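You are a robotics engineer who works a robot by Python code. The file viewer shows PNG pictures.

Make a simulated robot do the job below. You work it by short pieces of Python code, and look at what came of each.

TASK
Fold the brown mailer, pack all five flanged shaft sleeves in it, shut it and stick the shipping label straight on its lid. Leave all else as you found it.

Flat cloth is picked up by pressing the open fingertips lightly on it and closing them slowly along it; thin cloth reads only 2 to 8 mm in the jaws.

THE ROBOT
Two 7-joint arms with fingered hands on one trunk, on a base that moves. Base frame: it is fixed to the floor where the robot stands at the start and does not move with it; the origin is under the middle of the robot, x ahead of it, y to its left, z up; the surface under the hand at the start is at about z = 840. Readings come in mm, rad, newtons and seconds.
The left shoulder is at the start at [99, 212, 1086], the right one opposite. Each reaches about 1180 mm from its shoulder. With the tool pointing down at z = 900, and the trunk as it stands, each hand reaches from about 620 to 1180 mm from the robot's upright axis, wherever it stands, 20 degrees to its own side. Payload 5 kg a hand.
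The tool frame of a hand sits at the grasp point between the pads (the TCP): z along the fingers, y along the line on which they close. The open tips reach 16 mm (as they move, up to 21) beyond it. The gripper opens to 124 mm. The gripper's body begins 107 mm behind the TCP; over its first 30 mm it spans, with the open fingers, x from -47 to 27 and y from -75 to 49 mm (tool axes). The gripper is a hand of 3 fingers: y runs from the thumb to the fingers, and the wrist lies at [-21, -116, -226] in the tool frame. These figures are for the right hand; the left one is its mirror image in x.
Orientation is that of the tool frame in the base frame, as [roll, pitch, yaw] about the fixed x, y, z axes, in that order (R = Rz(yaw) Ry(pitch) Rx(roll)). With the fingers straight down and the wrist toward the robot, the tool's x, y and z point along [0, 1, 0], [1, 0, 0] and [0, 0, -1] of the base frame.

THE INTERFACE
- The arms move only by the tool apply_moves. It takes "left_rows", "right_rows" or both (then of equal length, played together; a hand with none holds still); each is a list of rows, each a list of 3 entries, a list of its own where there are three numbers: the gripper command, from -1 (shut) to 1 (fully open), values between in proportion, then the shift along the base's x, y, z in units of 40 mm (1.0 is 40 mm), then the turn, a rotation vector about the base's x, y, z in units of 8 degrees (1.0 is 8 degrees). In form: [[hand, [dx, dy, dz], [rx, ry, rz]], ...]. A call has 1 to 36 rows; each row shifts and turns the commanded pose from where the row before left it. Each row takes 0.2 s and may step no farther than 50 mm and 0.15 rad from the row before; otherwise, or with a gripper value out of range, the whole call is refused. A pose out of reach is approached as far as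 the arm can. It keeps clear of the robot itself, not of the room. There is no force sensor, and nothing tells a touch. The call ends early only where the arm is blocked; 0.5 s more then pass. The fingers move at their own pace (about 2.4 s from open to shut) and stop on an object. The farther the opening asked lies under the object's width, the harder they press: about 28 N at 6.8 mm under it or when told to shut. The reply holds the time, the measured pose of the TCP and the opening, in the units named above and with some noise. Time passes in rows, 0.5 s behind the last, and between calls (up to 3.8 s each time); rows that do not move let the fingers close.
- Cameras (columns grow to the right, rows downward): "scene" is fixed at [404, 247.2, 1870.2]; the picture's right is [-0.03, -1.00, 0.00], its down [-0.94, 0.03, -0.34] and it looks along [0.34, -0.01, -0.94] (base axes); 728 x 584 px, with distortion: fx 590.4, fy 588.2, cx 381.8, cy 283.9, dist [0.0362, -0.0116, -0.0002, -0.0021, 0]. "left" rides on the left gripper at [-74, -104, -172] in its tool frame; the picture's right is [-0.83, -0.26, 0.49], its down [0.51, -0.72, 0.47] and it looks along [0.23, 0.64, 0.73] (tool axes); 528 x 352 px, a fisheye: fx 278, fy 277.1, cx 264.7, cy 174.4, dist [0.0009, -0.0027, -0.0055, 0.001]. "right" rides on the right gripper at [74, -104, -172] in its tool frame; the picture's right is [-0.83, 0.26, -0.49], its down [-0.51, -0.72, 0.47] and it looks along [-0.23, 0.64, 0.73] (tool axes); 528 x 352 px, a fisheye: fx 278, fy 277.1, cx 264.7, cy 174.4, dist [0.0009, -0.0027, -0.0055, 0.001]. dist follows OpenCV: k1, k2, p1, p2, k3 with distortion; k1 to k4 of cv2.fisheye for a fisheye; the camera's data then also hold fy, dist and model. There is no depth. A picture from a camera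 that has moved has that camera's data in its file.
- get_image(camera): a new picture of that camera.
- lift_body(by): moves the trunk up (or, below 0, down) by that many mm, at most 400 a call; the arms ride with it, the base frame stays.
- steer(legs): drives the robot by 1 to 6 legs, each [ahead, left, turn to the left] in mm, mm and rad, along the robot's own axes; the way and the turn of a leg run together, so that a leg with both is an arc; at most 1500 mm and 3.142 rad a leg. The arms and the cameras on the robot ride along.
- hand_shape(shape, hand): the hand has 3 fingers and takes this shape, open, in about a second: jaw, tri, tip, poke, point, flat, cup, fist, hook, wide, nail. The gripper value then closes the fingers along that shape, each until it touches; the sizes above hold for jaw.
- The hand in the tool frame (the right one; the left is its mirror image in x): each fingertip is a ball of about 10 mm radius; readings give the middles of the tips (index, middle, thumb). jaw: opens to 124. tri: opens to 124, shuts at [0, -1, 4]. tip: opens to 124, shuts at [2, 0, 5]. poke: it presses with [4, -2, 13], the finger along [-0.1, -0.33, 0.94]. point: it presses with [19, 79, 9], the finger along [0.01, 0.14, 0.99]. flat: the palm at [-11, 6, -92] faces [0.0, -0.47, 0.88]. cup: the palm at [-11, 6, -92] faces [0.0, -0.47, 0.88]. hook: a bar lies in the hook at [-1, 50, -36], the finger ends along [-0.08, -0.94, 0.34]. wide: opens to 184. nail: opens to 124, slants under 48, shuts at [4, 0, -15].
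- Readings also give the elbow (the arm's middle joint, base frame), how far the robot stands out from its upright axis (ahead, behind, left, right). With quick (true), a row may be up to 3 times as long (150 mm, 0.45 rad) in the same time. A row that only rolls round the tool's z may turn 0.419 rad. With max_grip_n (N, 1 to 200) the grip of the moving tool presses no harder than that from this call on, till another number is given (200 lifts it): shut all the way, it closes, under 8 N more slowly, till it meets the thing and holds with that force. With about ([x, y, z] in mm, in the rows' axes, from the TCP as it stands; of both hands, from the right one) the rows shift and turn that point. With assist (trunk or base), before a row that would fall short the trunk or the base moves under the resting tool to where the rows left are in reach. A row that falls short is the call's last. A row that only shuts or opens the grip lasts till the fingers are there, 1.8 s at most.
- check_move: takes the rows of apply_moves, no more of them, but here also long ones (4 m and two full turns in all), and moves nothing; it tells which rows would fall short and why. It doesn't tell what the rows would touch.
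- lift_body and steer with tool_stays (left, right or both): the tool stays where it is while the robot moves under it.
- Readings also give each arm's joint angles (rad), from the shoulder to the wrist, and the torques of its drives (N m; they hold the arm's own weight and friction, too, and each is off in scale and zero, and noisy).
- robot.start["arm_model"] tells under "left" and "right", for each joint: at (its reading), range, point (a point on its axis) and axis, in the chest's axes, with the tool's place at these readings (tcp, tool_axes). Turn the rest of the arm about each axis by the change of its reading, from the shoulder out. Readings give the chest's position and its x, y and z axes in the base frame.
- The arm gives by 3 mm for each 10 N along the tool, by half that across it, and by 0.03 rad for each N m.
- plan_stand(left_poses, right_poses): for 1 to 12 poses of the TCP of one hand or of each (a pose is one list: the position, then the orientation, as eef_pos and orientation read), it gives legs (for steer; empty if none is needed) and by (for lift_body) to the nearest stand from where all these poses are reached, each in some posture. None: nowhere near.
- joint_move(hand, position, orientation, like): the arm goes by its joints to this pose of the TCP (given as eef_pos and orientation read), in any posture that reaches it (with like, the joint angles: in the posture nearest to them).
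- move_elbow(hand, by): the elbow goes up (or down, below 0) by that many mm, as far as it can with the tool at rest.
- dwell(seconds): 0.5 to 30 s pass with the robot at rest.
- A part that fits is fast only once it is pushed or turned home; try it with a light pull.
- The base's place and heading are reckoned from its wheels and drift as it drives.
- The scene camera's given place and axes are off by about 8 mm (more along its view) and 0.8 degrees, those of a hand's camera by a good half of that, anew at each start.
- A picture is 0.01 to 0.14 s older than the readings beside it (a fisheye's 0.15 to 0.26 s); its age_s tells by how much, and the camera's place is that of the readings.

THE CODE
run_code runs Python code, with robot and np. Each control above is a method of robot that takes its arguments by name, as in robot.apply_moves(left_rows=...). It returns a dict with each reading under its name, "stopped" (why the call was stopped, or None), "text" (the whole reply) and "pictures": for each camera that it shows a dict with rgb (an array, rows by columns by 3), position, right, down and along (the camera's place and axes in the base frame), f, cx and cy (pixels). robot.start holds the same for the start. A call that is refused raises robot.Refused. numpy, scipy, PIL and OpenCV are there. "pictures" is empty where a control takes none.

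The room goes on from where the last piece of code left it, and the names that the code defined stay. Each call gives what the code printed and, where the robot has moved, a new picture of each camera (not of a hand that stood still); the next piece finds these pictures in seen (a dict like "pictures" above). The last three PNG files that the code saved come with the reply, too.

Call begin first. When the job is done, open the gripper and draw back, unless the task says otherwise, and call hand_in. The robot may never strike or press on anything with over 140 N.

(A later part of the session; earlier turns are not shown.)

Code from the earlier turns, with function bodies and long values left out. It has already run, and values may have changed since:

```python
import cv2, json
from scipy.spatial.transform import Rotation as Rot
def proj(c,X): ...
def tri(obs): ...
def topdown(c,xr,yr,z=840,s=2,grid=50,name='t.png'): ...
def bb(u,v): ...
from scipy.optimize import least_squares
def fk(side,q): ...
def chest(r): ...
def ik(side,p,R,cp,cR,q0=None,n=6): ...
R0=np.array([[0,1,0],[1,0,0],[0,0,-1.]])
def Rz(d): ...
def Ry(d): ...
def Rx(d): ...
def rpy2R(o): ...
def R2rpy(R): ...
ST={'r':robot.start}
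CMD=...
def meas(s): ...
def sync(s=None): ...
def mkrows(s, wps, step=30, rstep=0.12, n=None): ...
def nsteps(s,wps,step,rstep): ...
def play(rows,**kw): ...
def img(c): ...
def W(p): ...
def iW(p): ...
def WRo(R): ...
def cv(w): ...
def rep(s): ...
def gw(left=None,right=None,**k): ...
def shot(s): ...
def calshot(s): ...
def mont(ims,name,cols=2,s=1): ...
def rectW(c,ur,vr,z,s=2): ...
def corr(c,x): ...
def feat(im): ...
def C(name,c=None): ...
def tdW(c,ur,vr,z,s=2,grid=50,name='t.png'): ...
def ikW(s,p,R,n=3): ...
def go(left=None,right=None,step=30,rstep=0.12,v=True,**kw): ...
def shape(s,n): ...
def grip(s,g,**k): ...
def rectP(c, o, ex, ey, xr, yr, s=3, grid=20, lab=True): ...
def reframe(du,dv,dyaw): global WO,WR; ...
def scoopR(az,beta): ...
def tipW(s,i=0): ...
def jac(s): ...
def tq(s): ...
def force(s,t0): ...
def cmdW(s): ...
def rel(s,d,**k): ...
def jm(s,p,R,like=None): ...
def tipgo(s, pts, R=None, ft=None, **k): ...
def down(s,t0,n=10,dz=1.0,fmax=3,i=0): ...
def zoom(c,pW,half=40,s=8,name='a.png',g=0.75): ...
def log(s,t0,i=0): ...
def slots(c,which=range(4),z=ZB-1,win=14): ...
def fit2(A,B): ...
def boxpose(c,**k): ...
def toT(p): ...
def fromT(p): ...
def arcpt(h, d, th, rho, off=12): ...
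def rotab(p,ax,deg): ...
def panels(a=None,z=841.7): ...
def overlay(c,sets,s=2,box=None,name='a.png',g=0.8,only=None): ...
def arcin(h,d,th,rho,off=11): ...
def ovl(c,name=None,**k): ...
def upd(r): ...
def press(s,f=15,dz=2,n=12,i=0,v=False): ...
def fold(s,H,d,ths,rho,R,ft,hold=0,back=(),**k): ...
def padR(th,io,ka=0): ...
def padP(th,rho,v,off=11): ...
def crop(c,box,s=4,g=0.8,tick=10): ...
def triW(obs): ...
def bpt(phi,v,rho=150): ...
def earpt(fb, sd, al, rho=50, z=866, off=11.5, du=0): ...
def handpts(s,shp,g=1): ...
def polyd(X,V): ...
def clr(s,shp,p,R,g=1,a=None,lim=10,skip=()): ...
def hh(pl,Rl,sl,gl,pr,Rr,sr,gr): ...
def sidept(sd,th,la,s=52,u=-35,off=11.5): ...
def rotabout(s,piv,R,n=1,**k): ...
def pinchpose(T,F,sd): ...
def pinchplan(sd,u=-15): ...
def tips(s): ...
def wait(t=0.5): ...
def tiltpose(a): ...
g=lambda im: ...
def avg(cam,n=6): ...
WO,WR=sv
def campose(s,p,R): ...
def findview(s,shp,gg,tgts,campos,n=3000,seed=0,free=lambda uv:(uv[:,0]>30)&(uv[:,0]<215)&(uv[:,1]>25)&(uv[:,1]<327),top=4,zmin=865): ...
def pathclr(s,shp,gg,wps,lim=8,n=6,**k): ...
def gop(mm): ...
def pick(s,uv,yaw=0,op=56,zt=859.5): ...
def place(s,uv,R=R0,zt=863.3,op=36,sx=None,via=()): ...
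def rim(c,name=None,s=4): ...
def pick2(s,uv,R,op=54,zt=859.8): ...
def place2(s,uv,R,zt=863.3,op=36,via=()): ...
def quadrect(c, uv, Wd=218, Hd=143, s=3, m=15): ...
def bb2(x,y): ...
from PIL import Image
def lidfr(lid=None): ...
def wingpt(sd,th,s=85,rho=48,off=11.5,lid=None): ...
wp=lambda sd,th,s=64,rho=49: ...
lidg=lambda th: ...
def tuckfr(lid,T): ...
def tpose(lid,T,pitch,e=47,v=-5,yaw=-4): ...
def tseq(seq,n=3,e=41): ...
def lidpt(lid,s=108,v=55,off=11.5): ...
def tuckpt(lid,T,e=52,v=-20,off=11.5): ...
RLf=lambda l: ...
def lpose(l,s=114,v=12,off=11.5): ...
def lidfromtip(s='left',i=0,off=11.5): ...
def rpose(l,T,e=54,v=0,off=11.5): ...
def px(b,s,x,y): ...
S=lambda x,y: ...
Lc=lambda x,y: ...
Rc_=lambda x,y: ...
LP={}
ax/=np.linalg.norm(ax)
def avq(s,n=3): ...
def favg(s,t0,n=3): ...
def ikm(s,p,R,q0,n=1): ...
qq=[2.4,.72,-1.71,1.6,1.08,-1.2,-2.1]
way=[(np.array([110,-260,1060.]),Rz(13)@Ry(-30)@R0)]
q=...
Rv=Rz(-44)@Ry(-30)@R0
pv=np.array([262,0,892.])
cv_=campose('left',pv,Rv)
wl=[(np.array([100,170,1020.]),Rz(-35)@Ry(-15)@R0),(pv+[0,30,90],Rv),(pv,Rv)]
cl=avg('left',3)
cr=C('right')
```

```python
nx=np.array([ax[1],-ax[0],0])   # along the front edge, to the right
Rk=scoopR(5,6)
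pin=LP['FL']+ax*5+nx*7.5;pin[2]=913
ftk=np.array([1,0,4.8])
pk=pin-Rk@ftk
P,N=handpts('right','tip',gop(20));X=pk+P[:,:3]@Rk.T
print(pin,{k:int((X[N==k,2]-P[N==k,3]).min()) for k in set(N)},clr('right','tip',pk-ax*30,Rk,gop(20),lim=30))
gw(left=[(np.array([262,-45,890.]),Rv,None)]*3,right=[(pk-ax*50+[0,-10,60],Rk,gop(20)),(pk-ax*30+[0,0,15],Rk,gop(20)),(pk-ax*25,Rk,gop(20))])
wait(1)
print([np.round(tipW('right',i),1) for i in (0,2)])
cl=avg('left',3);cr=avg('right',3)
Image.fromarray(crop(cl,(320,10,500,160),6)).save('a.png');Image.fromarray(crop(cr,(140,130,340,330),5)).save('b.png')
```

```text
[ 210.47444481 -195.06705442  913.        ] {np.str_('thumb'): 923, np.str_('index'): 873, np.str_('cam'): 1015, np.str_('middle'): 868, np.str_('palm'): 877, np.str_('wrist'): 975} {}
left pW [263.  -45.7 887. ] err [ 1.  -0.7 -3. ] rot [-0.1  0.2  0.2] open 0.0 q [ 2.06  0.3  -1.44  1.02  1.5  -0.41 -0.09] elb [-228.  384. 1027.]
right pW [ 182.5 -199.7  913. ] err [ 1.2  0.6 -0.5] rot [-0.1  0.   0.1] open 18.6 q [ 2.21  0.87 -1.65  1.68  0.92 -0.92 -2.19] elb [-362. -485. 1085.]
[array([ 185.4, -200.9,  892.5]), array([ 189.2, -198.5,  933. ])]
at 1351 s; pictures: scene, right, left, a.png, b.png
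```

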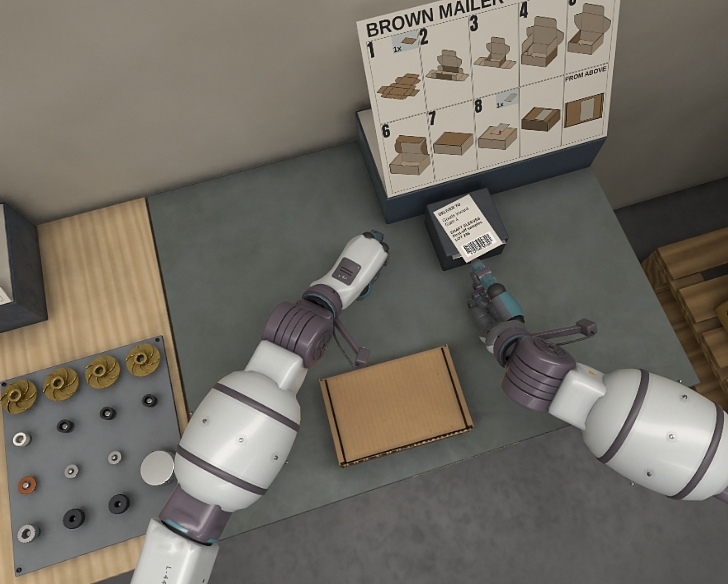

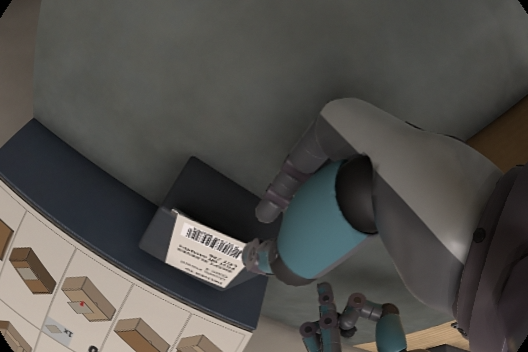

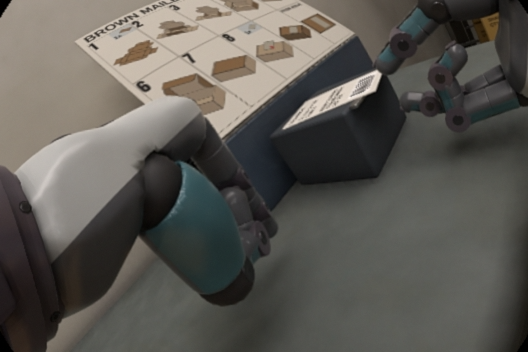

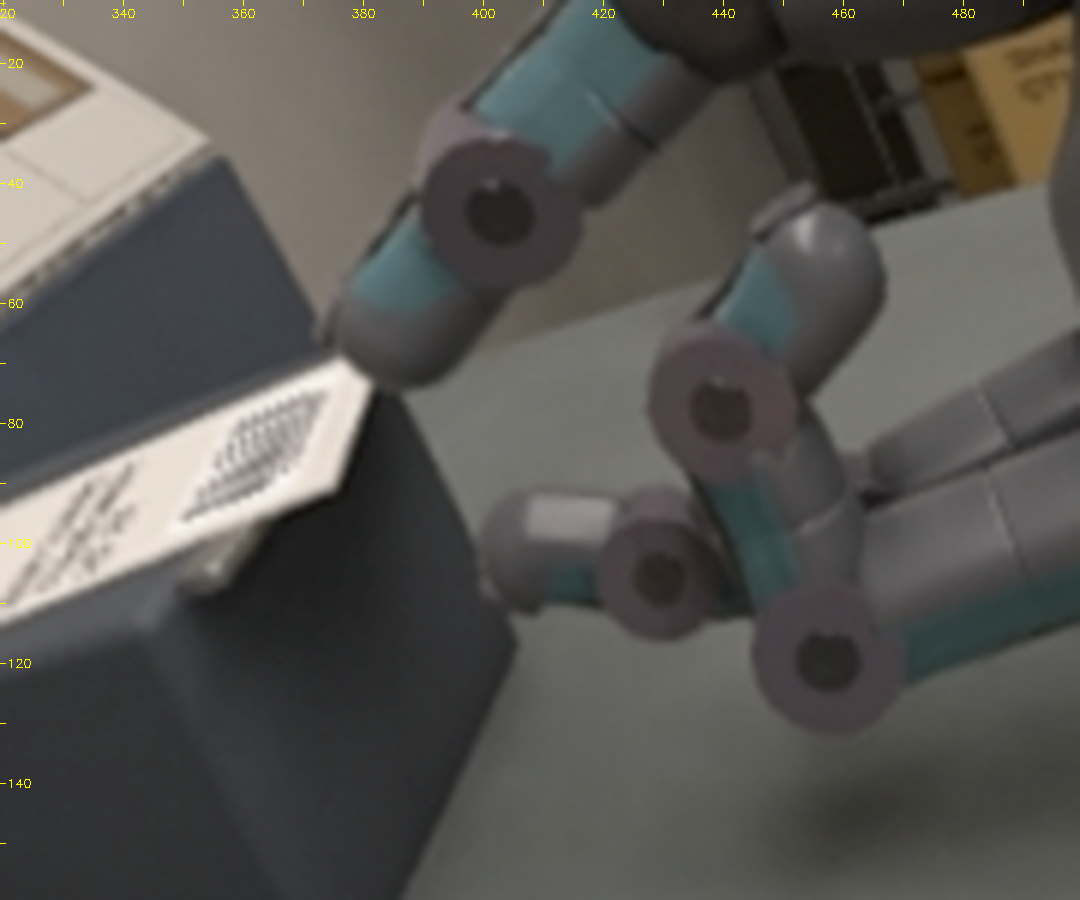

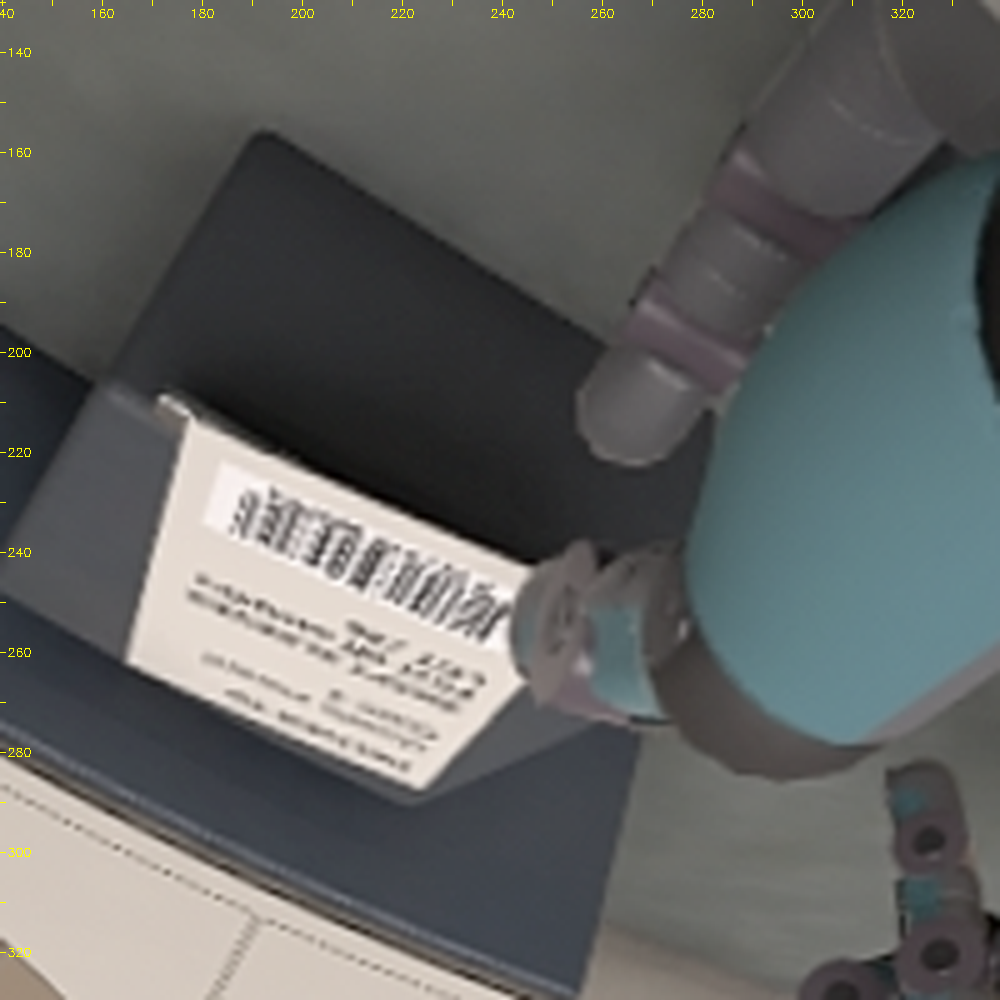

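```python
def marks(c,box,s,pts,balls=(),polys=()):
    im=crop(c,box,s)
    T=lambda X:(proj(c,[W(x) for x in X])-np.array(box[:2])+0.5)*s
    for x in T(pts) if len(pts) else []:cv2.drawMarker(im,tuple(np.round(x).astype(int)),(255,0,0),cv2.MARKER_CROSS,9,1)
    for b in balls:
        x=T([b])[0];d=np.linalg.norm(W(b)-c['position']);cv2.circle(im,tuple(np.round(x).astype(int)),int(10/d*278*s),(0,255,0),1)
    for V in polys:
        P=np.vstack([np.linspace(V[i],V[(i+1)%len(V)],8) for i in range(len(V))]);cv2.polylines(im,[np.round(T(P)).astype(np.int32)],True,(0,160,255),1,cv2.LINE_AA)
    return im
balls=[tipW('right',i) for i in (0,2)]
Image.fromarray(marks(cl,(270,40,450,190),6,list(LP.values()),balls)).save('a.png')
Image.fromarray(marks(cr,(140,180,300,300),7,list(LP.values()),balls)).save('b.png')
```

```text
at 1351 s; pictures: a.png, b.png
```

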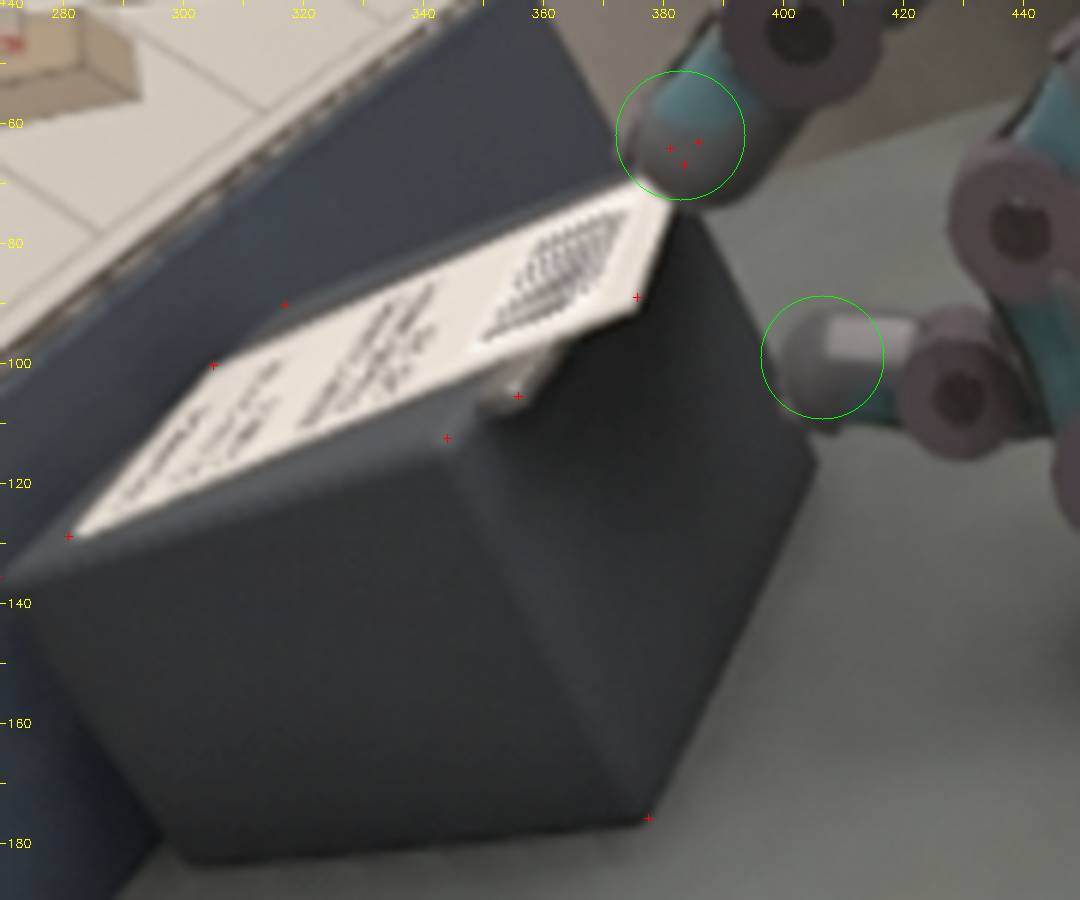

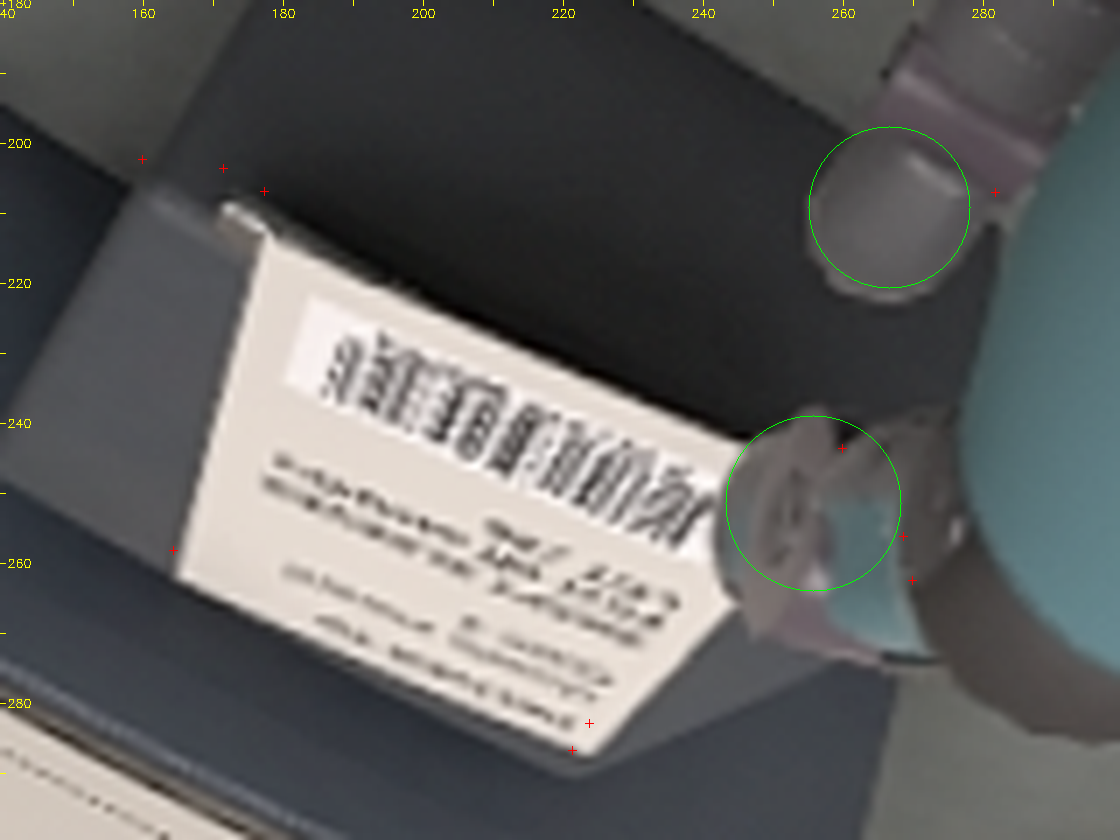

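```python
pk2=pk+np.array([2.0,0,1.5])
gw(right=[(pk2-ax*12,Rk,gop(12)),(pk2-ax*4,Rk,gop(12)),(pk2,Rk,gop(12))])
wait(1)
balls=[tipW('right',i) for i in (0,2)];print(np.round(balls,1))
cl=avg('left',3);cr=avg('right',3)
Image.fromarray(marks(cl,(330,40,430,130),10,list(LP.values()),balls)).save('a.png')
Image.fromarray(marks(cr,(160,180,300,300),7,list(LP.values()),balls)).save('b.png')
tdW(avg('scene',3),(160,350),(-300,-130),913,s=5,grid=20,name='t.png');
```

```text
right pW [ 207.3 -193.2  914.9] err [-0.3  1.3 -0.1] rot [-0.1  0.1  0.1] open 14.1 q [ 2.21  0.82 -1.64  1.59  0.95 -0.91 -2.23] elb [-347. -466. 1084.]
[[ 210.6 -194.9  898. ]
 [ 212.6 -192.3  931.4]]
at 1353 s; pictures: scene, right, a.png, b.png, t.png
```

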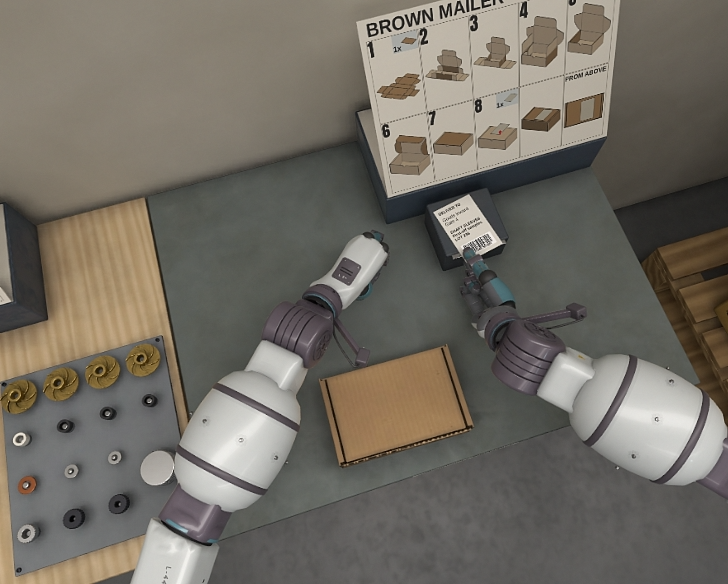

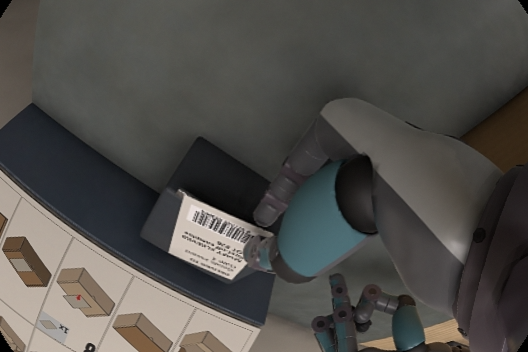

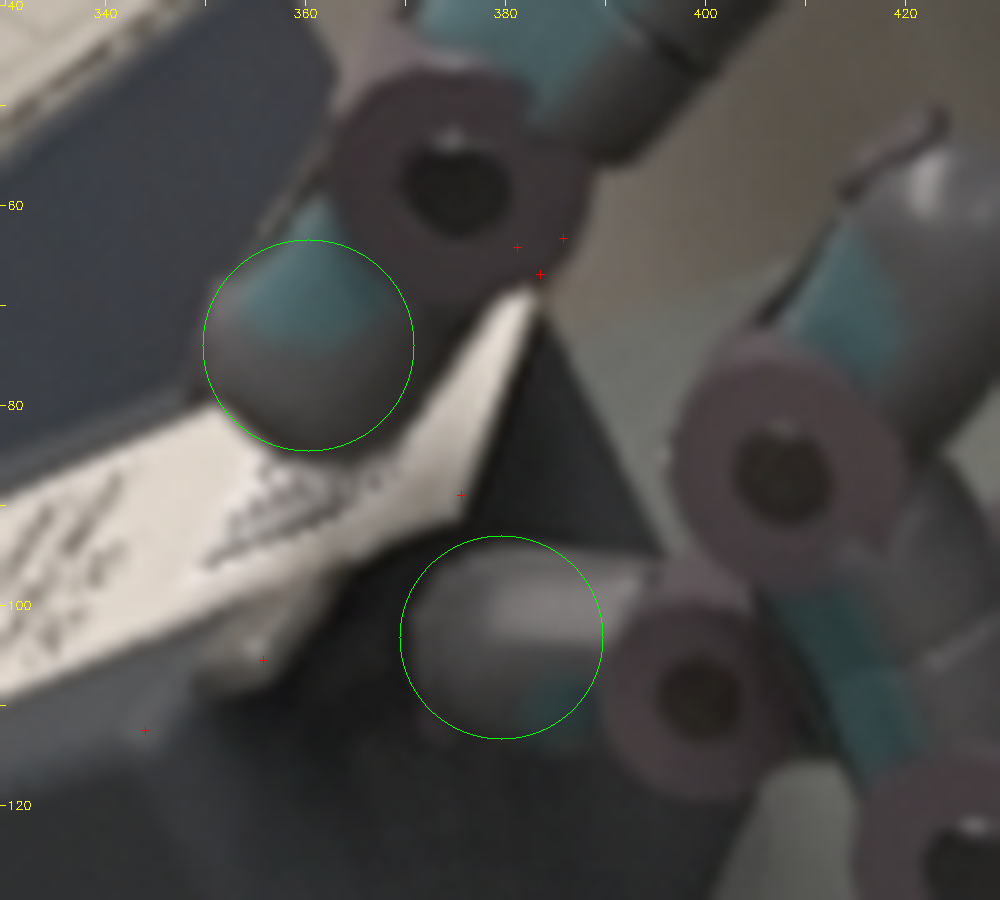

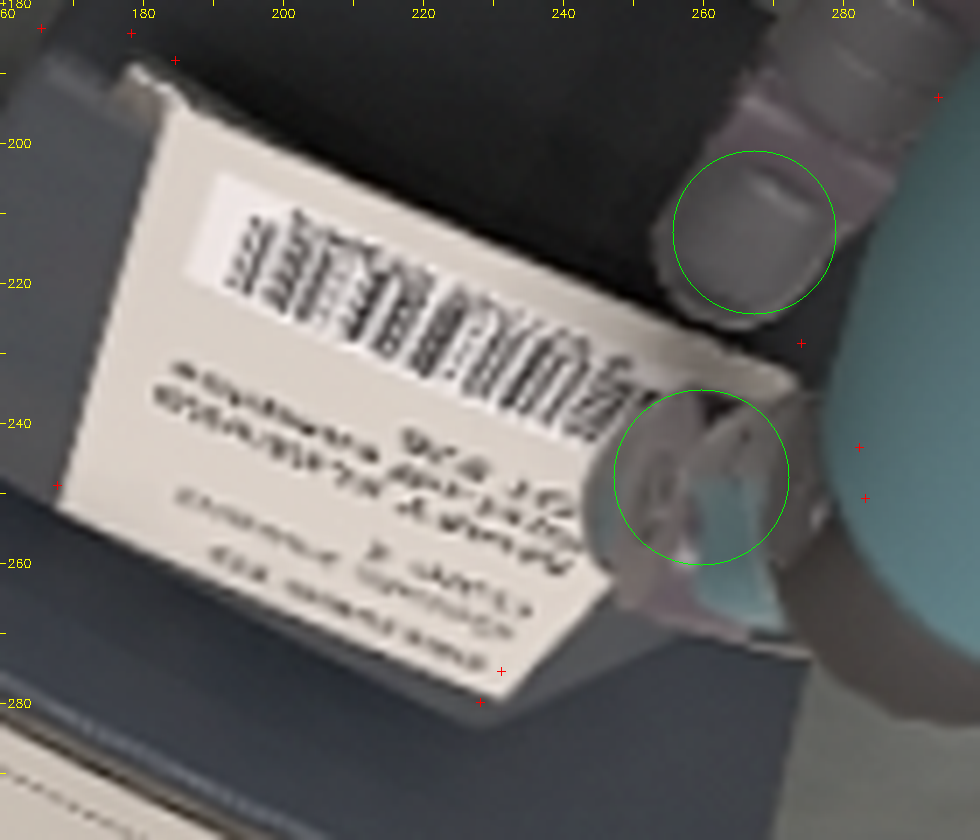

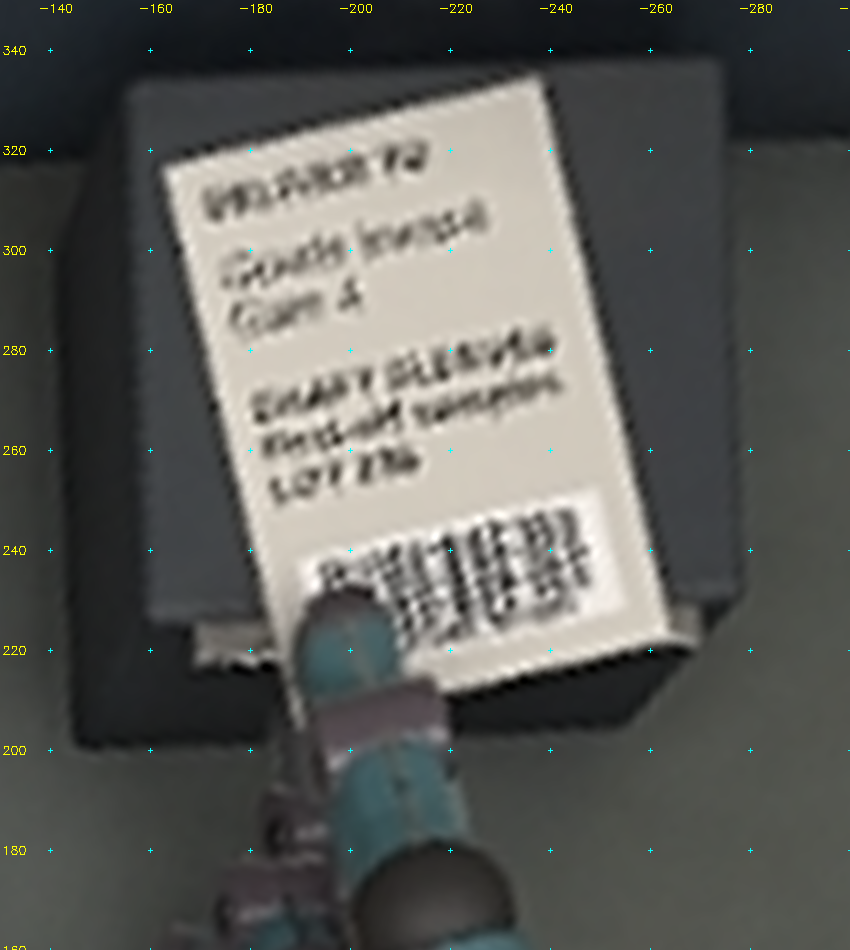

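```python
grip('right',-1,max_grip_n=6);wait(1.5);rep('right')
balls=[tipW('right',i) for i in (0,2)];print(np.round(balls,1))
i1=marks(avg('left',2),(300,40,430,130),7,[],balls)
t0=tq('right')
for i in range(3):
    rel('right',-ax*3.5+[0,0,0.2],v=False);print(np.round(force('right',t0),1))
wait(0.5)
balls=[tipW('right',i) for i in (0,2)];print(np.round(balls,1))
i2=marks(avg('left',2),(300,40,430,130),7,[],balls)
mont([i1,i2],'a.png',1)
tdW(avg('scene',3),(160,350),(-300,-130),913,s=5,grid=20,name='t.png');
```

```text
right pW [ 209.8 -194.   915.3] err [2.2 0.5 0.3] rot [-0.1  0.1  0.1] open 0.0 q [ 2.21  0.82 -1.64  1.59  0.95 -0.91 -2.23] elb [-347. -466. 1084.]
[[ 214.7 -197.7  906.9]
 [ 214.9 -193.8  923.4]]
[-0.8  1.1  0.2]
[ 3.6  1.  -1. ]
[-3.1 -0.7 -1.5]
[[ 201.9 -201.3  905.2]
 [ 200.5 -197.5  919.1]]
at 1358 s; pictures: scene, right, a.png, t.png
```

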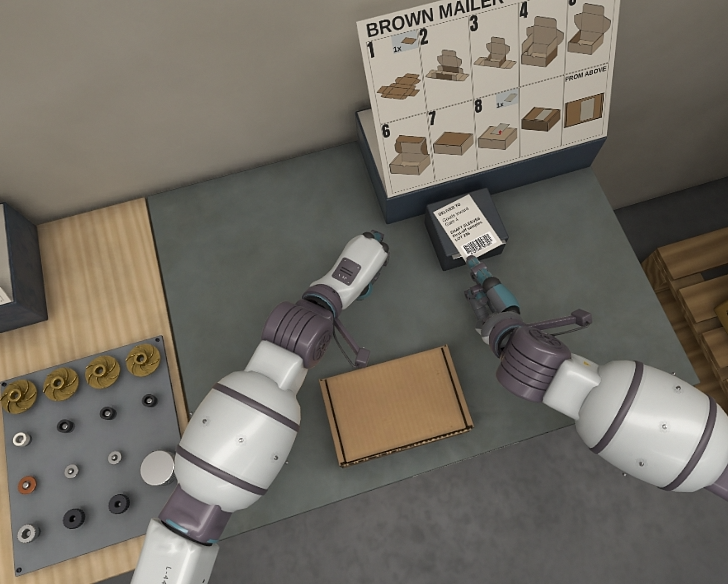

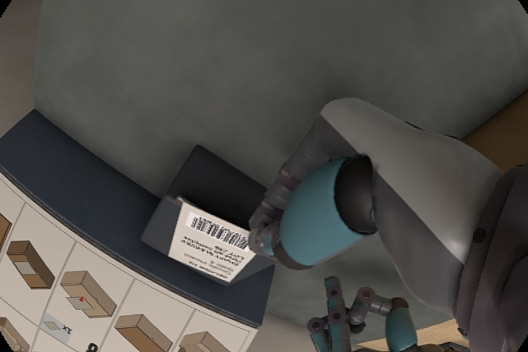

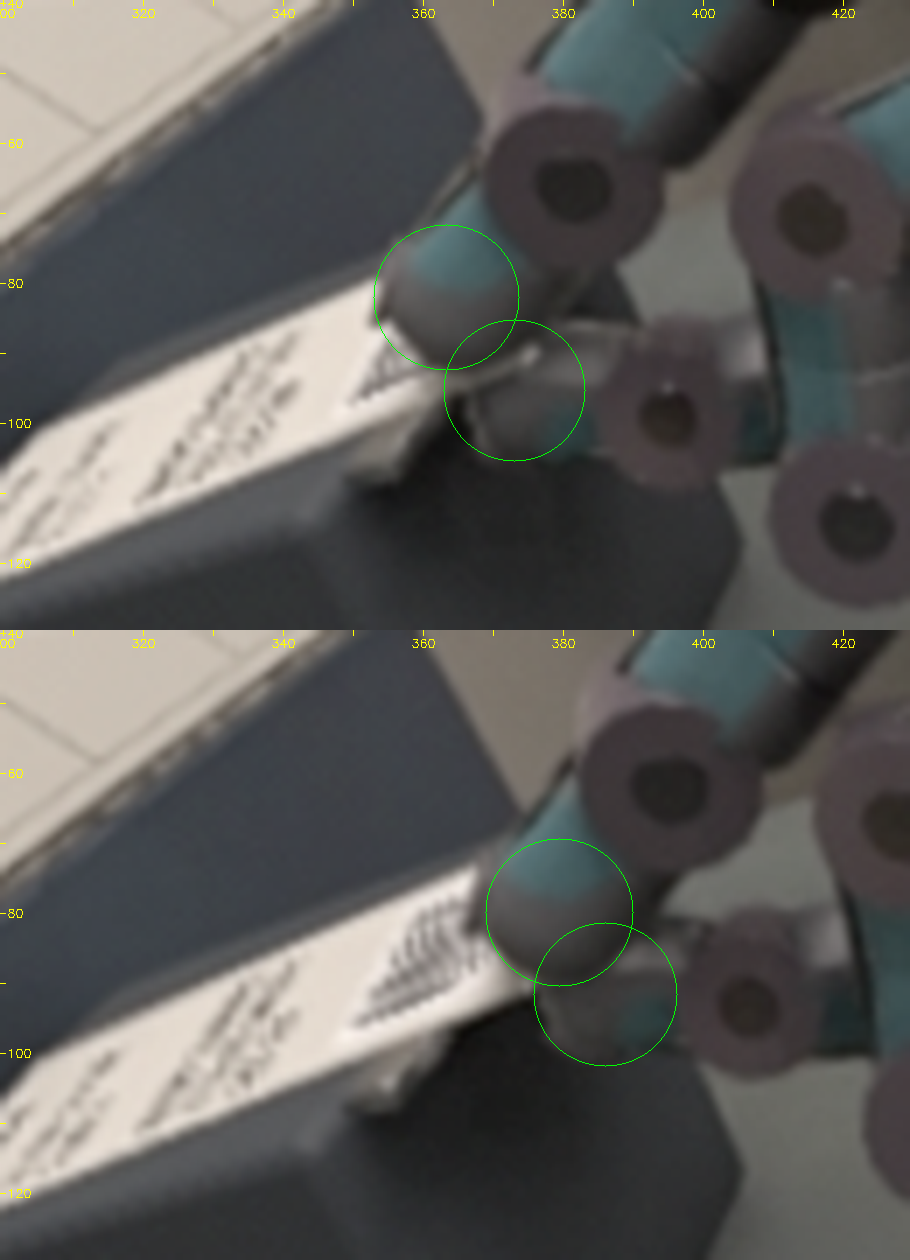

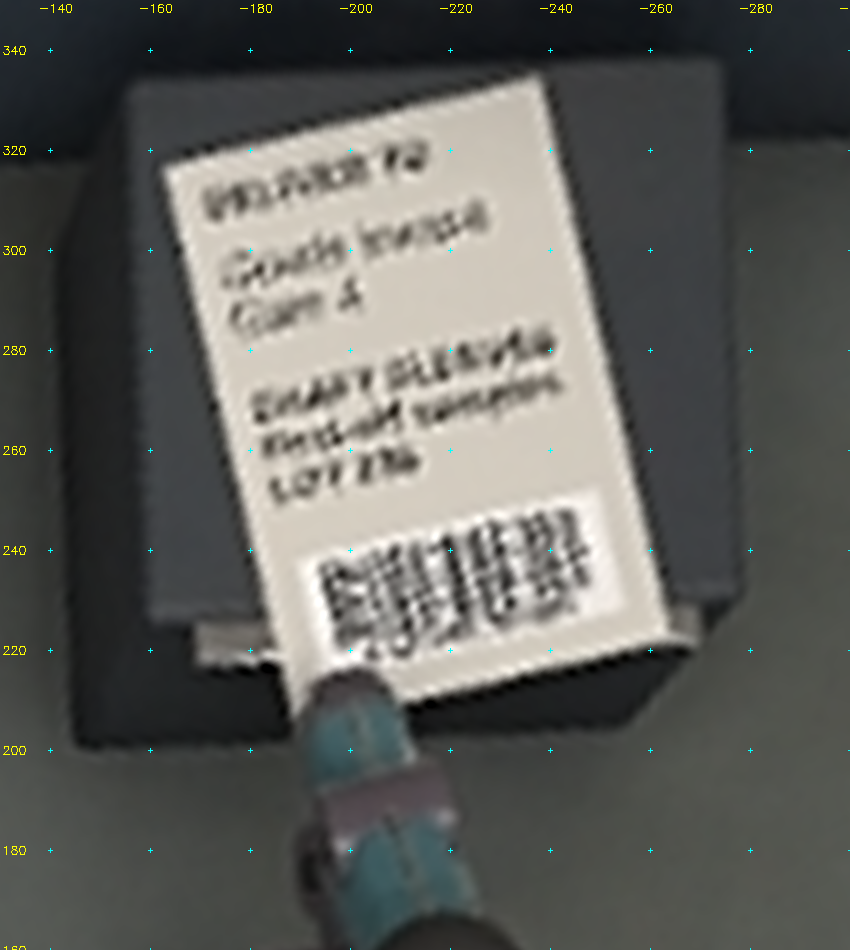

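```python
rel('right',-ax*6,v=False);grip('right',gop(14),max_grip_n=15);wait(1.2)
pk3=pk+np.array([0.5,-0.5,0.8])
gw(right=[(pk3-ax*10,Rk,gop(14)),(pk3-ax*3,Rk,gop(14)),(pk3,Rk,gop(14))]);wait(0.5)
grip('right',gop(4),max_grip_n=15);wait(0.8);grip('right',-1,max_grip_n=15);wait(1.2);rep('right')
balls=[tipW('right',i) for i in (0,2)];print(np.round(balls,1))
i1=marks(avg('left',2),(270,40,430,140),6,[],balls)
t0,_=avq('right')
for i in range(3):
    rel('right',[0,0,2.5],v=False);F,t=favg('right',t0,2);print(np.round(F,1),np.round(t,1))
balls=[tipW('right',i) for i in (0,2)];print(np.round(balls,1))
i2=marks(avg('left',2),(270,40,430,140),6,[],balls)
mont([i1,i2],'a.png',1)
Image.fromarray(crop(avg('right',2),(140,160,320,300),6)).save('b.png')
```

```text
right pW [ 206.6 -193.9  913.7] err [ 0.5  1.1 -0.6] rot [-0.2  0.1 -0.1] open 14.2 q [ 2.2   0.83 -1.64  1.6   0.95 -0.91 -2.23] elb [-351. -470. 1081.]
right pW [ 206.  -194.1  913.7] err [-0.1  0.9 -0.6] rot [-0.1  0.   0.1] open 0.4 q [ 2.2   0.82 -1.64  1.6   0.95 -0.91 -2.23] elb [-349. -470. 1086.]
[[ 210.2 -198.   907.3]
 [ 210.3 -194.5  922.9]]
[-0.3  0.1 -1.5] [ 210.8 -197.5  908.8]
[-3.9  0.2 -2.3] [ 210.2 -197.9  911.7]
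[-3.4  0.5 -1.8] [ 210.1 -198.   913.3]
[[ 210.1 -198.1  913.3]
 [ 208.3 -194.   927.6]]
at 1372 s; pictures: scene, right, a.png, b.png
```

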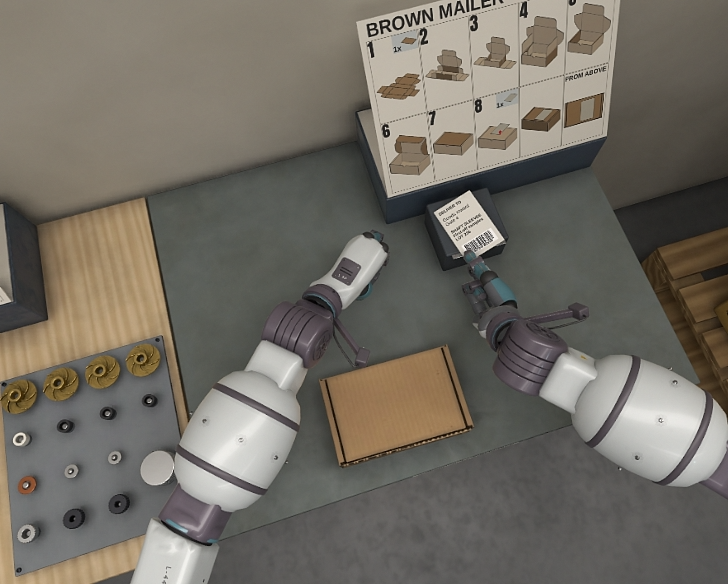

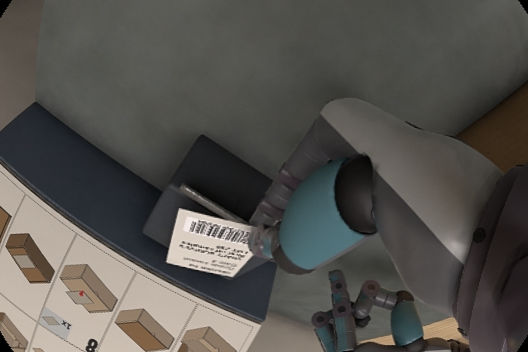

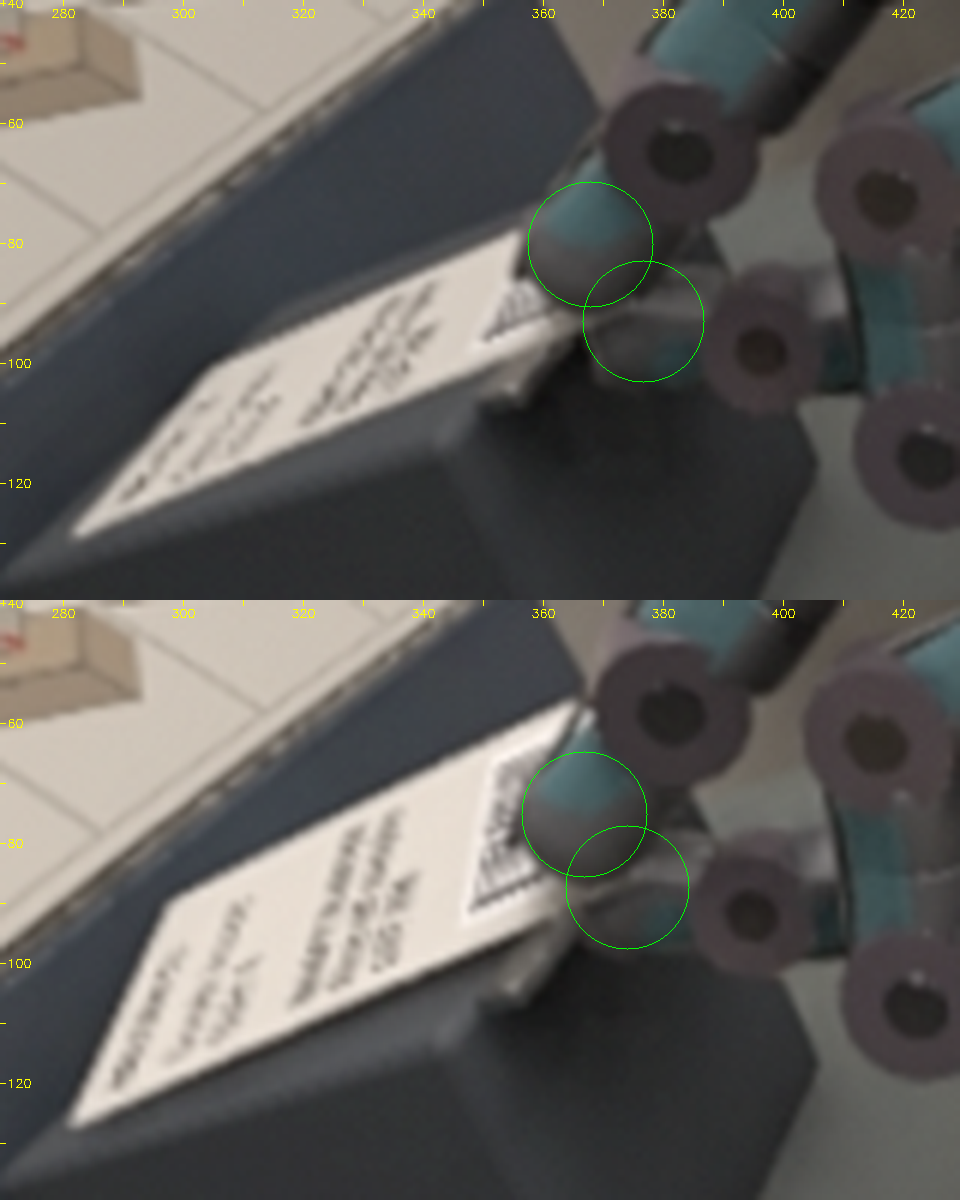

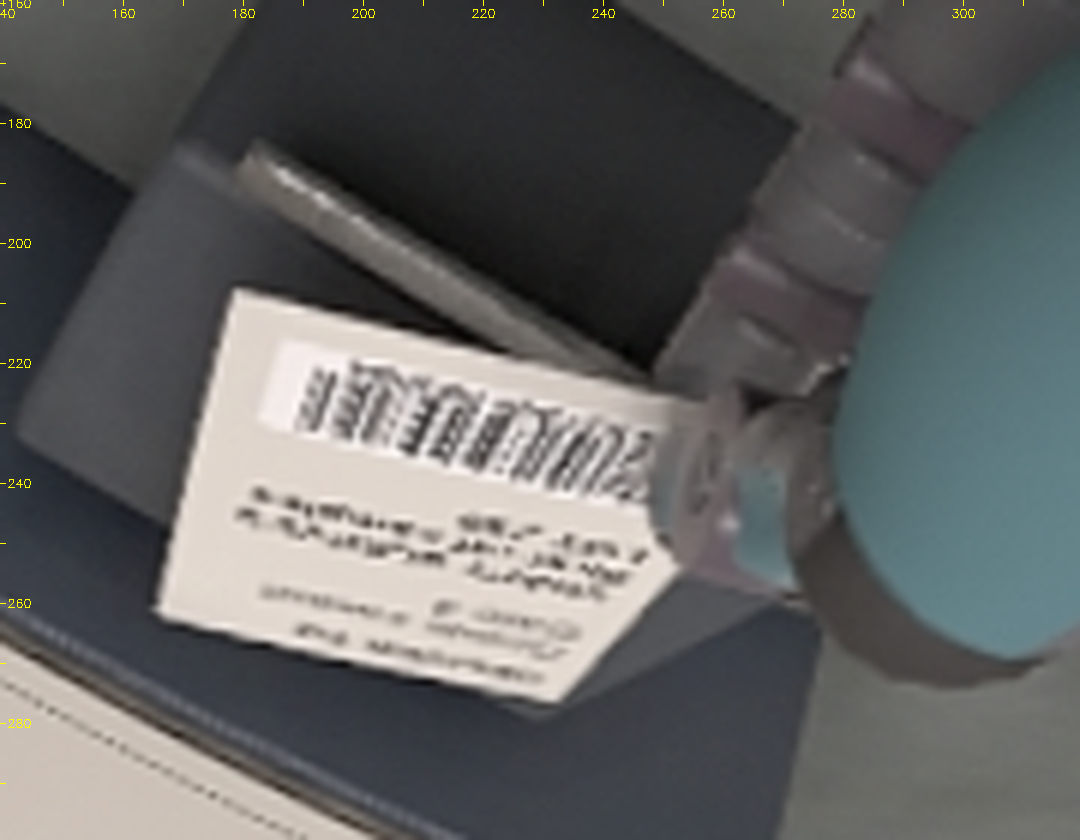

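```python
gw(right=[(cmdW('right')+np.array(d),None,None) for d in [(0,0,6),(0,0,14),(-5,0,25),(-15,0,38),(-30,0,50)]])
wait(0.5)
cr=avg('right',4);cl=avg('left',3)
Image.fromarray(crop(cr,(0,170,320,352),4)).save('b.png')
cs=avg('scene',8)
Image.fromarray(crop(cs,(465,60,615,170),8)).save('a.png')
Image.fromarray(crop(cl,(240,0,480,160),5)).save('c.png')
```

```text
right pW [ 176.1 -194.1  971.9] err [-0.   0.9  0.1] rot [-0.2  0.1  0. ] open 1.6 q [ 2.26  0.87 -1.61  1.7   1.   -1.   -2.23] elb [-366. -488. 1109.]
at 1375 s; pictures: scene, right, b.png, a.png, c.png
```

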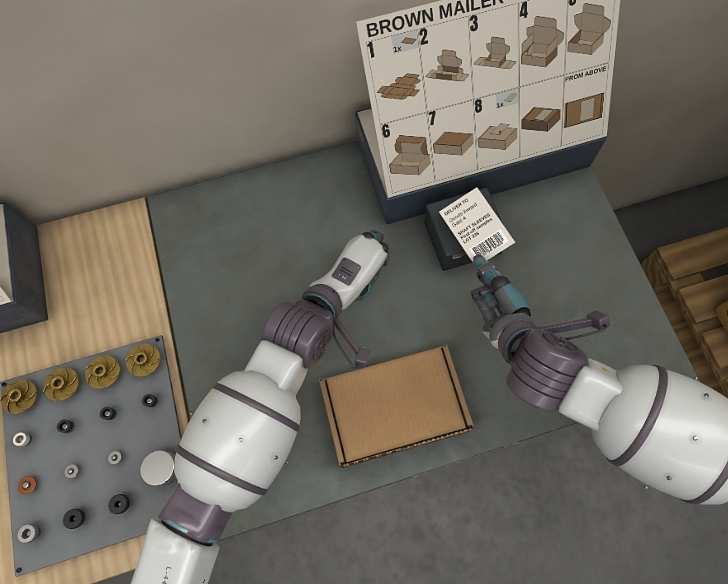

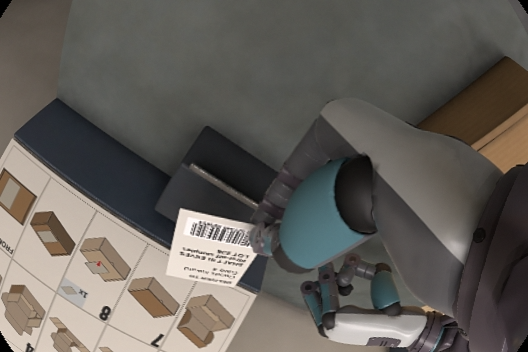

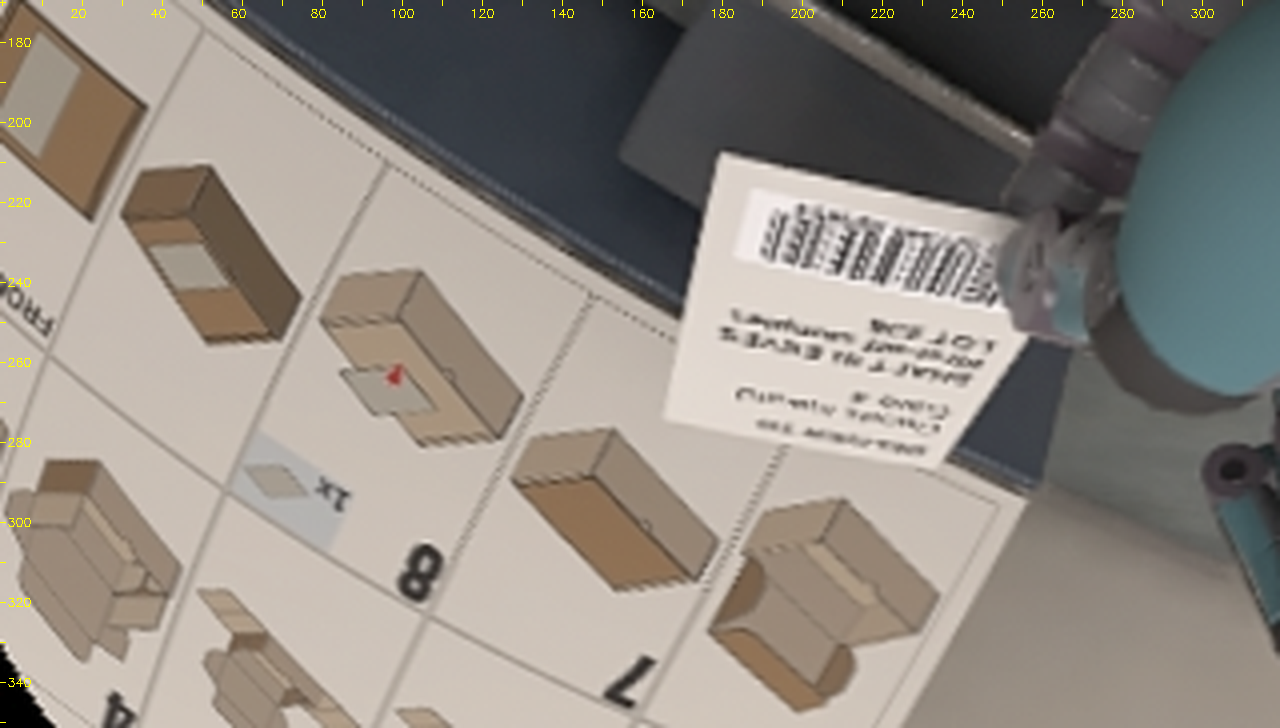

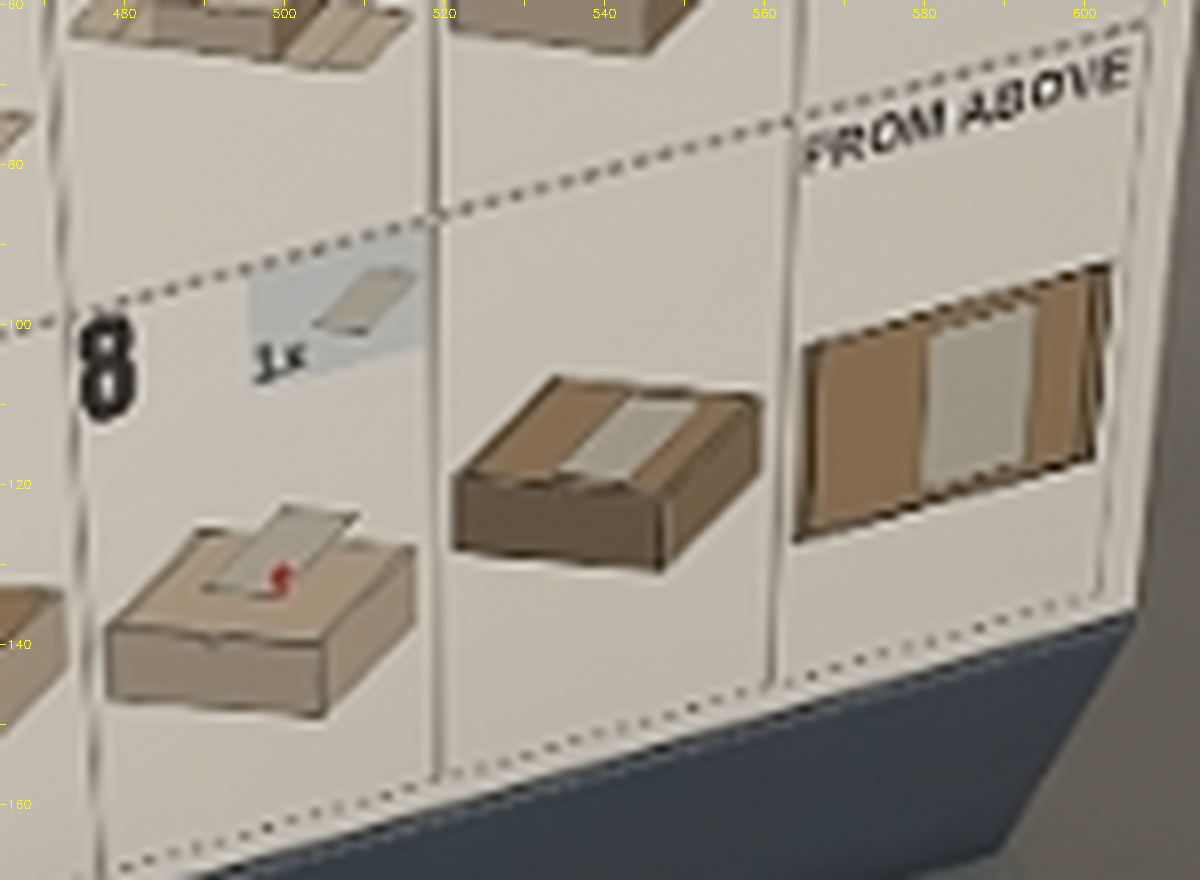

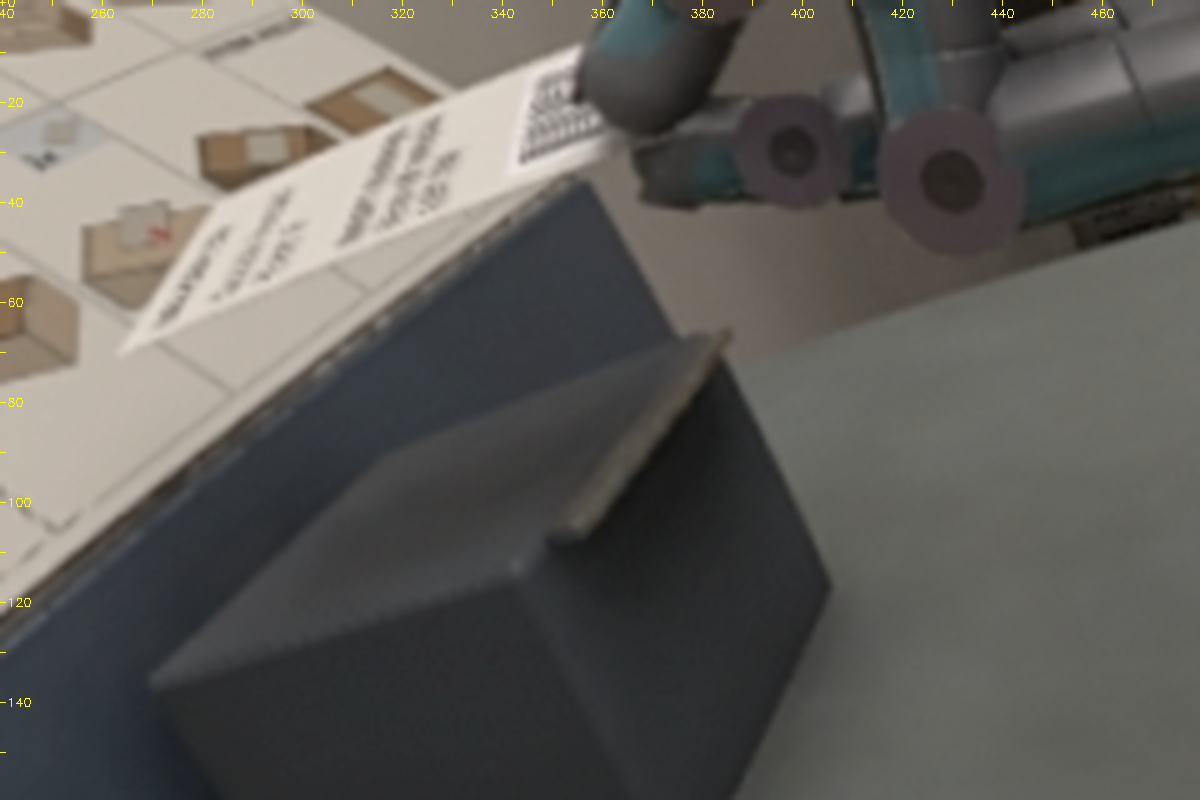

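```python
LW,LL=76.5,114.5
LC={'FL':np.array([-LL/2,LW/2,0]),'FR':np.array([-LL/2,-LW/2,0]),'BR':np.array([LL/2,-LW/2,0]),'BL':np.array([LL/2,LW/2,0])}
def fitlab(obs,p0,R0_=np.eye(3)):
    def f(x):
        R=Rot.from_rotvec(x[3:]).as_matrix()@R0_;return np.concatenate([proj(c,[W(x[:3]+R@LC[k])])[0]-np.array(uv) for c,k,uv in obs])
    o=least_squares(f,np.r_[p0,0,0,0]);R=Rot.from_rotvec(o.x[3:]).as_matrix()@R0_
    print('centre',np.round(o.x[:3],1),'roll,pitch,yaw',np.round(Rot.from_matrix(R).as_euler('xyz',degrees=True),1),'res',np.round(o.fun,1))
    return o.x[:3],R
Image.fromarray(crop(cs,(430,175,530,275),9)).save('a.png')
```

```text
at 1375 s; pictures: a.png
```

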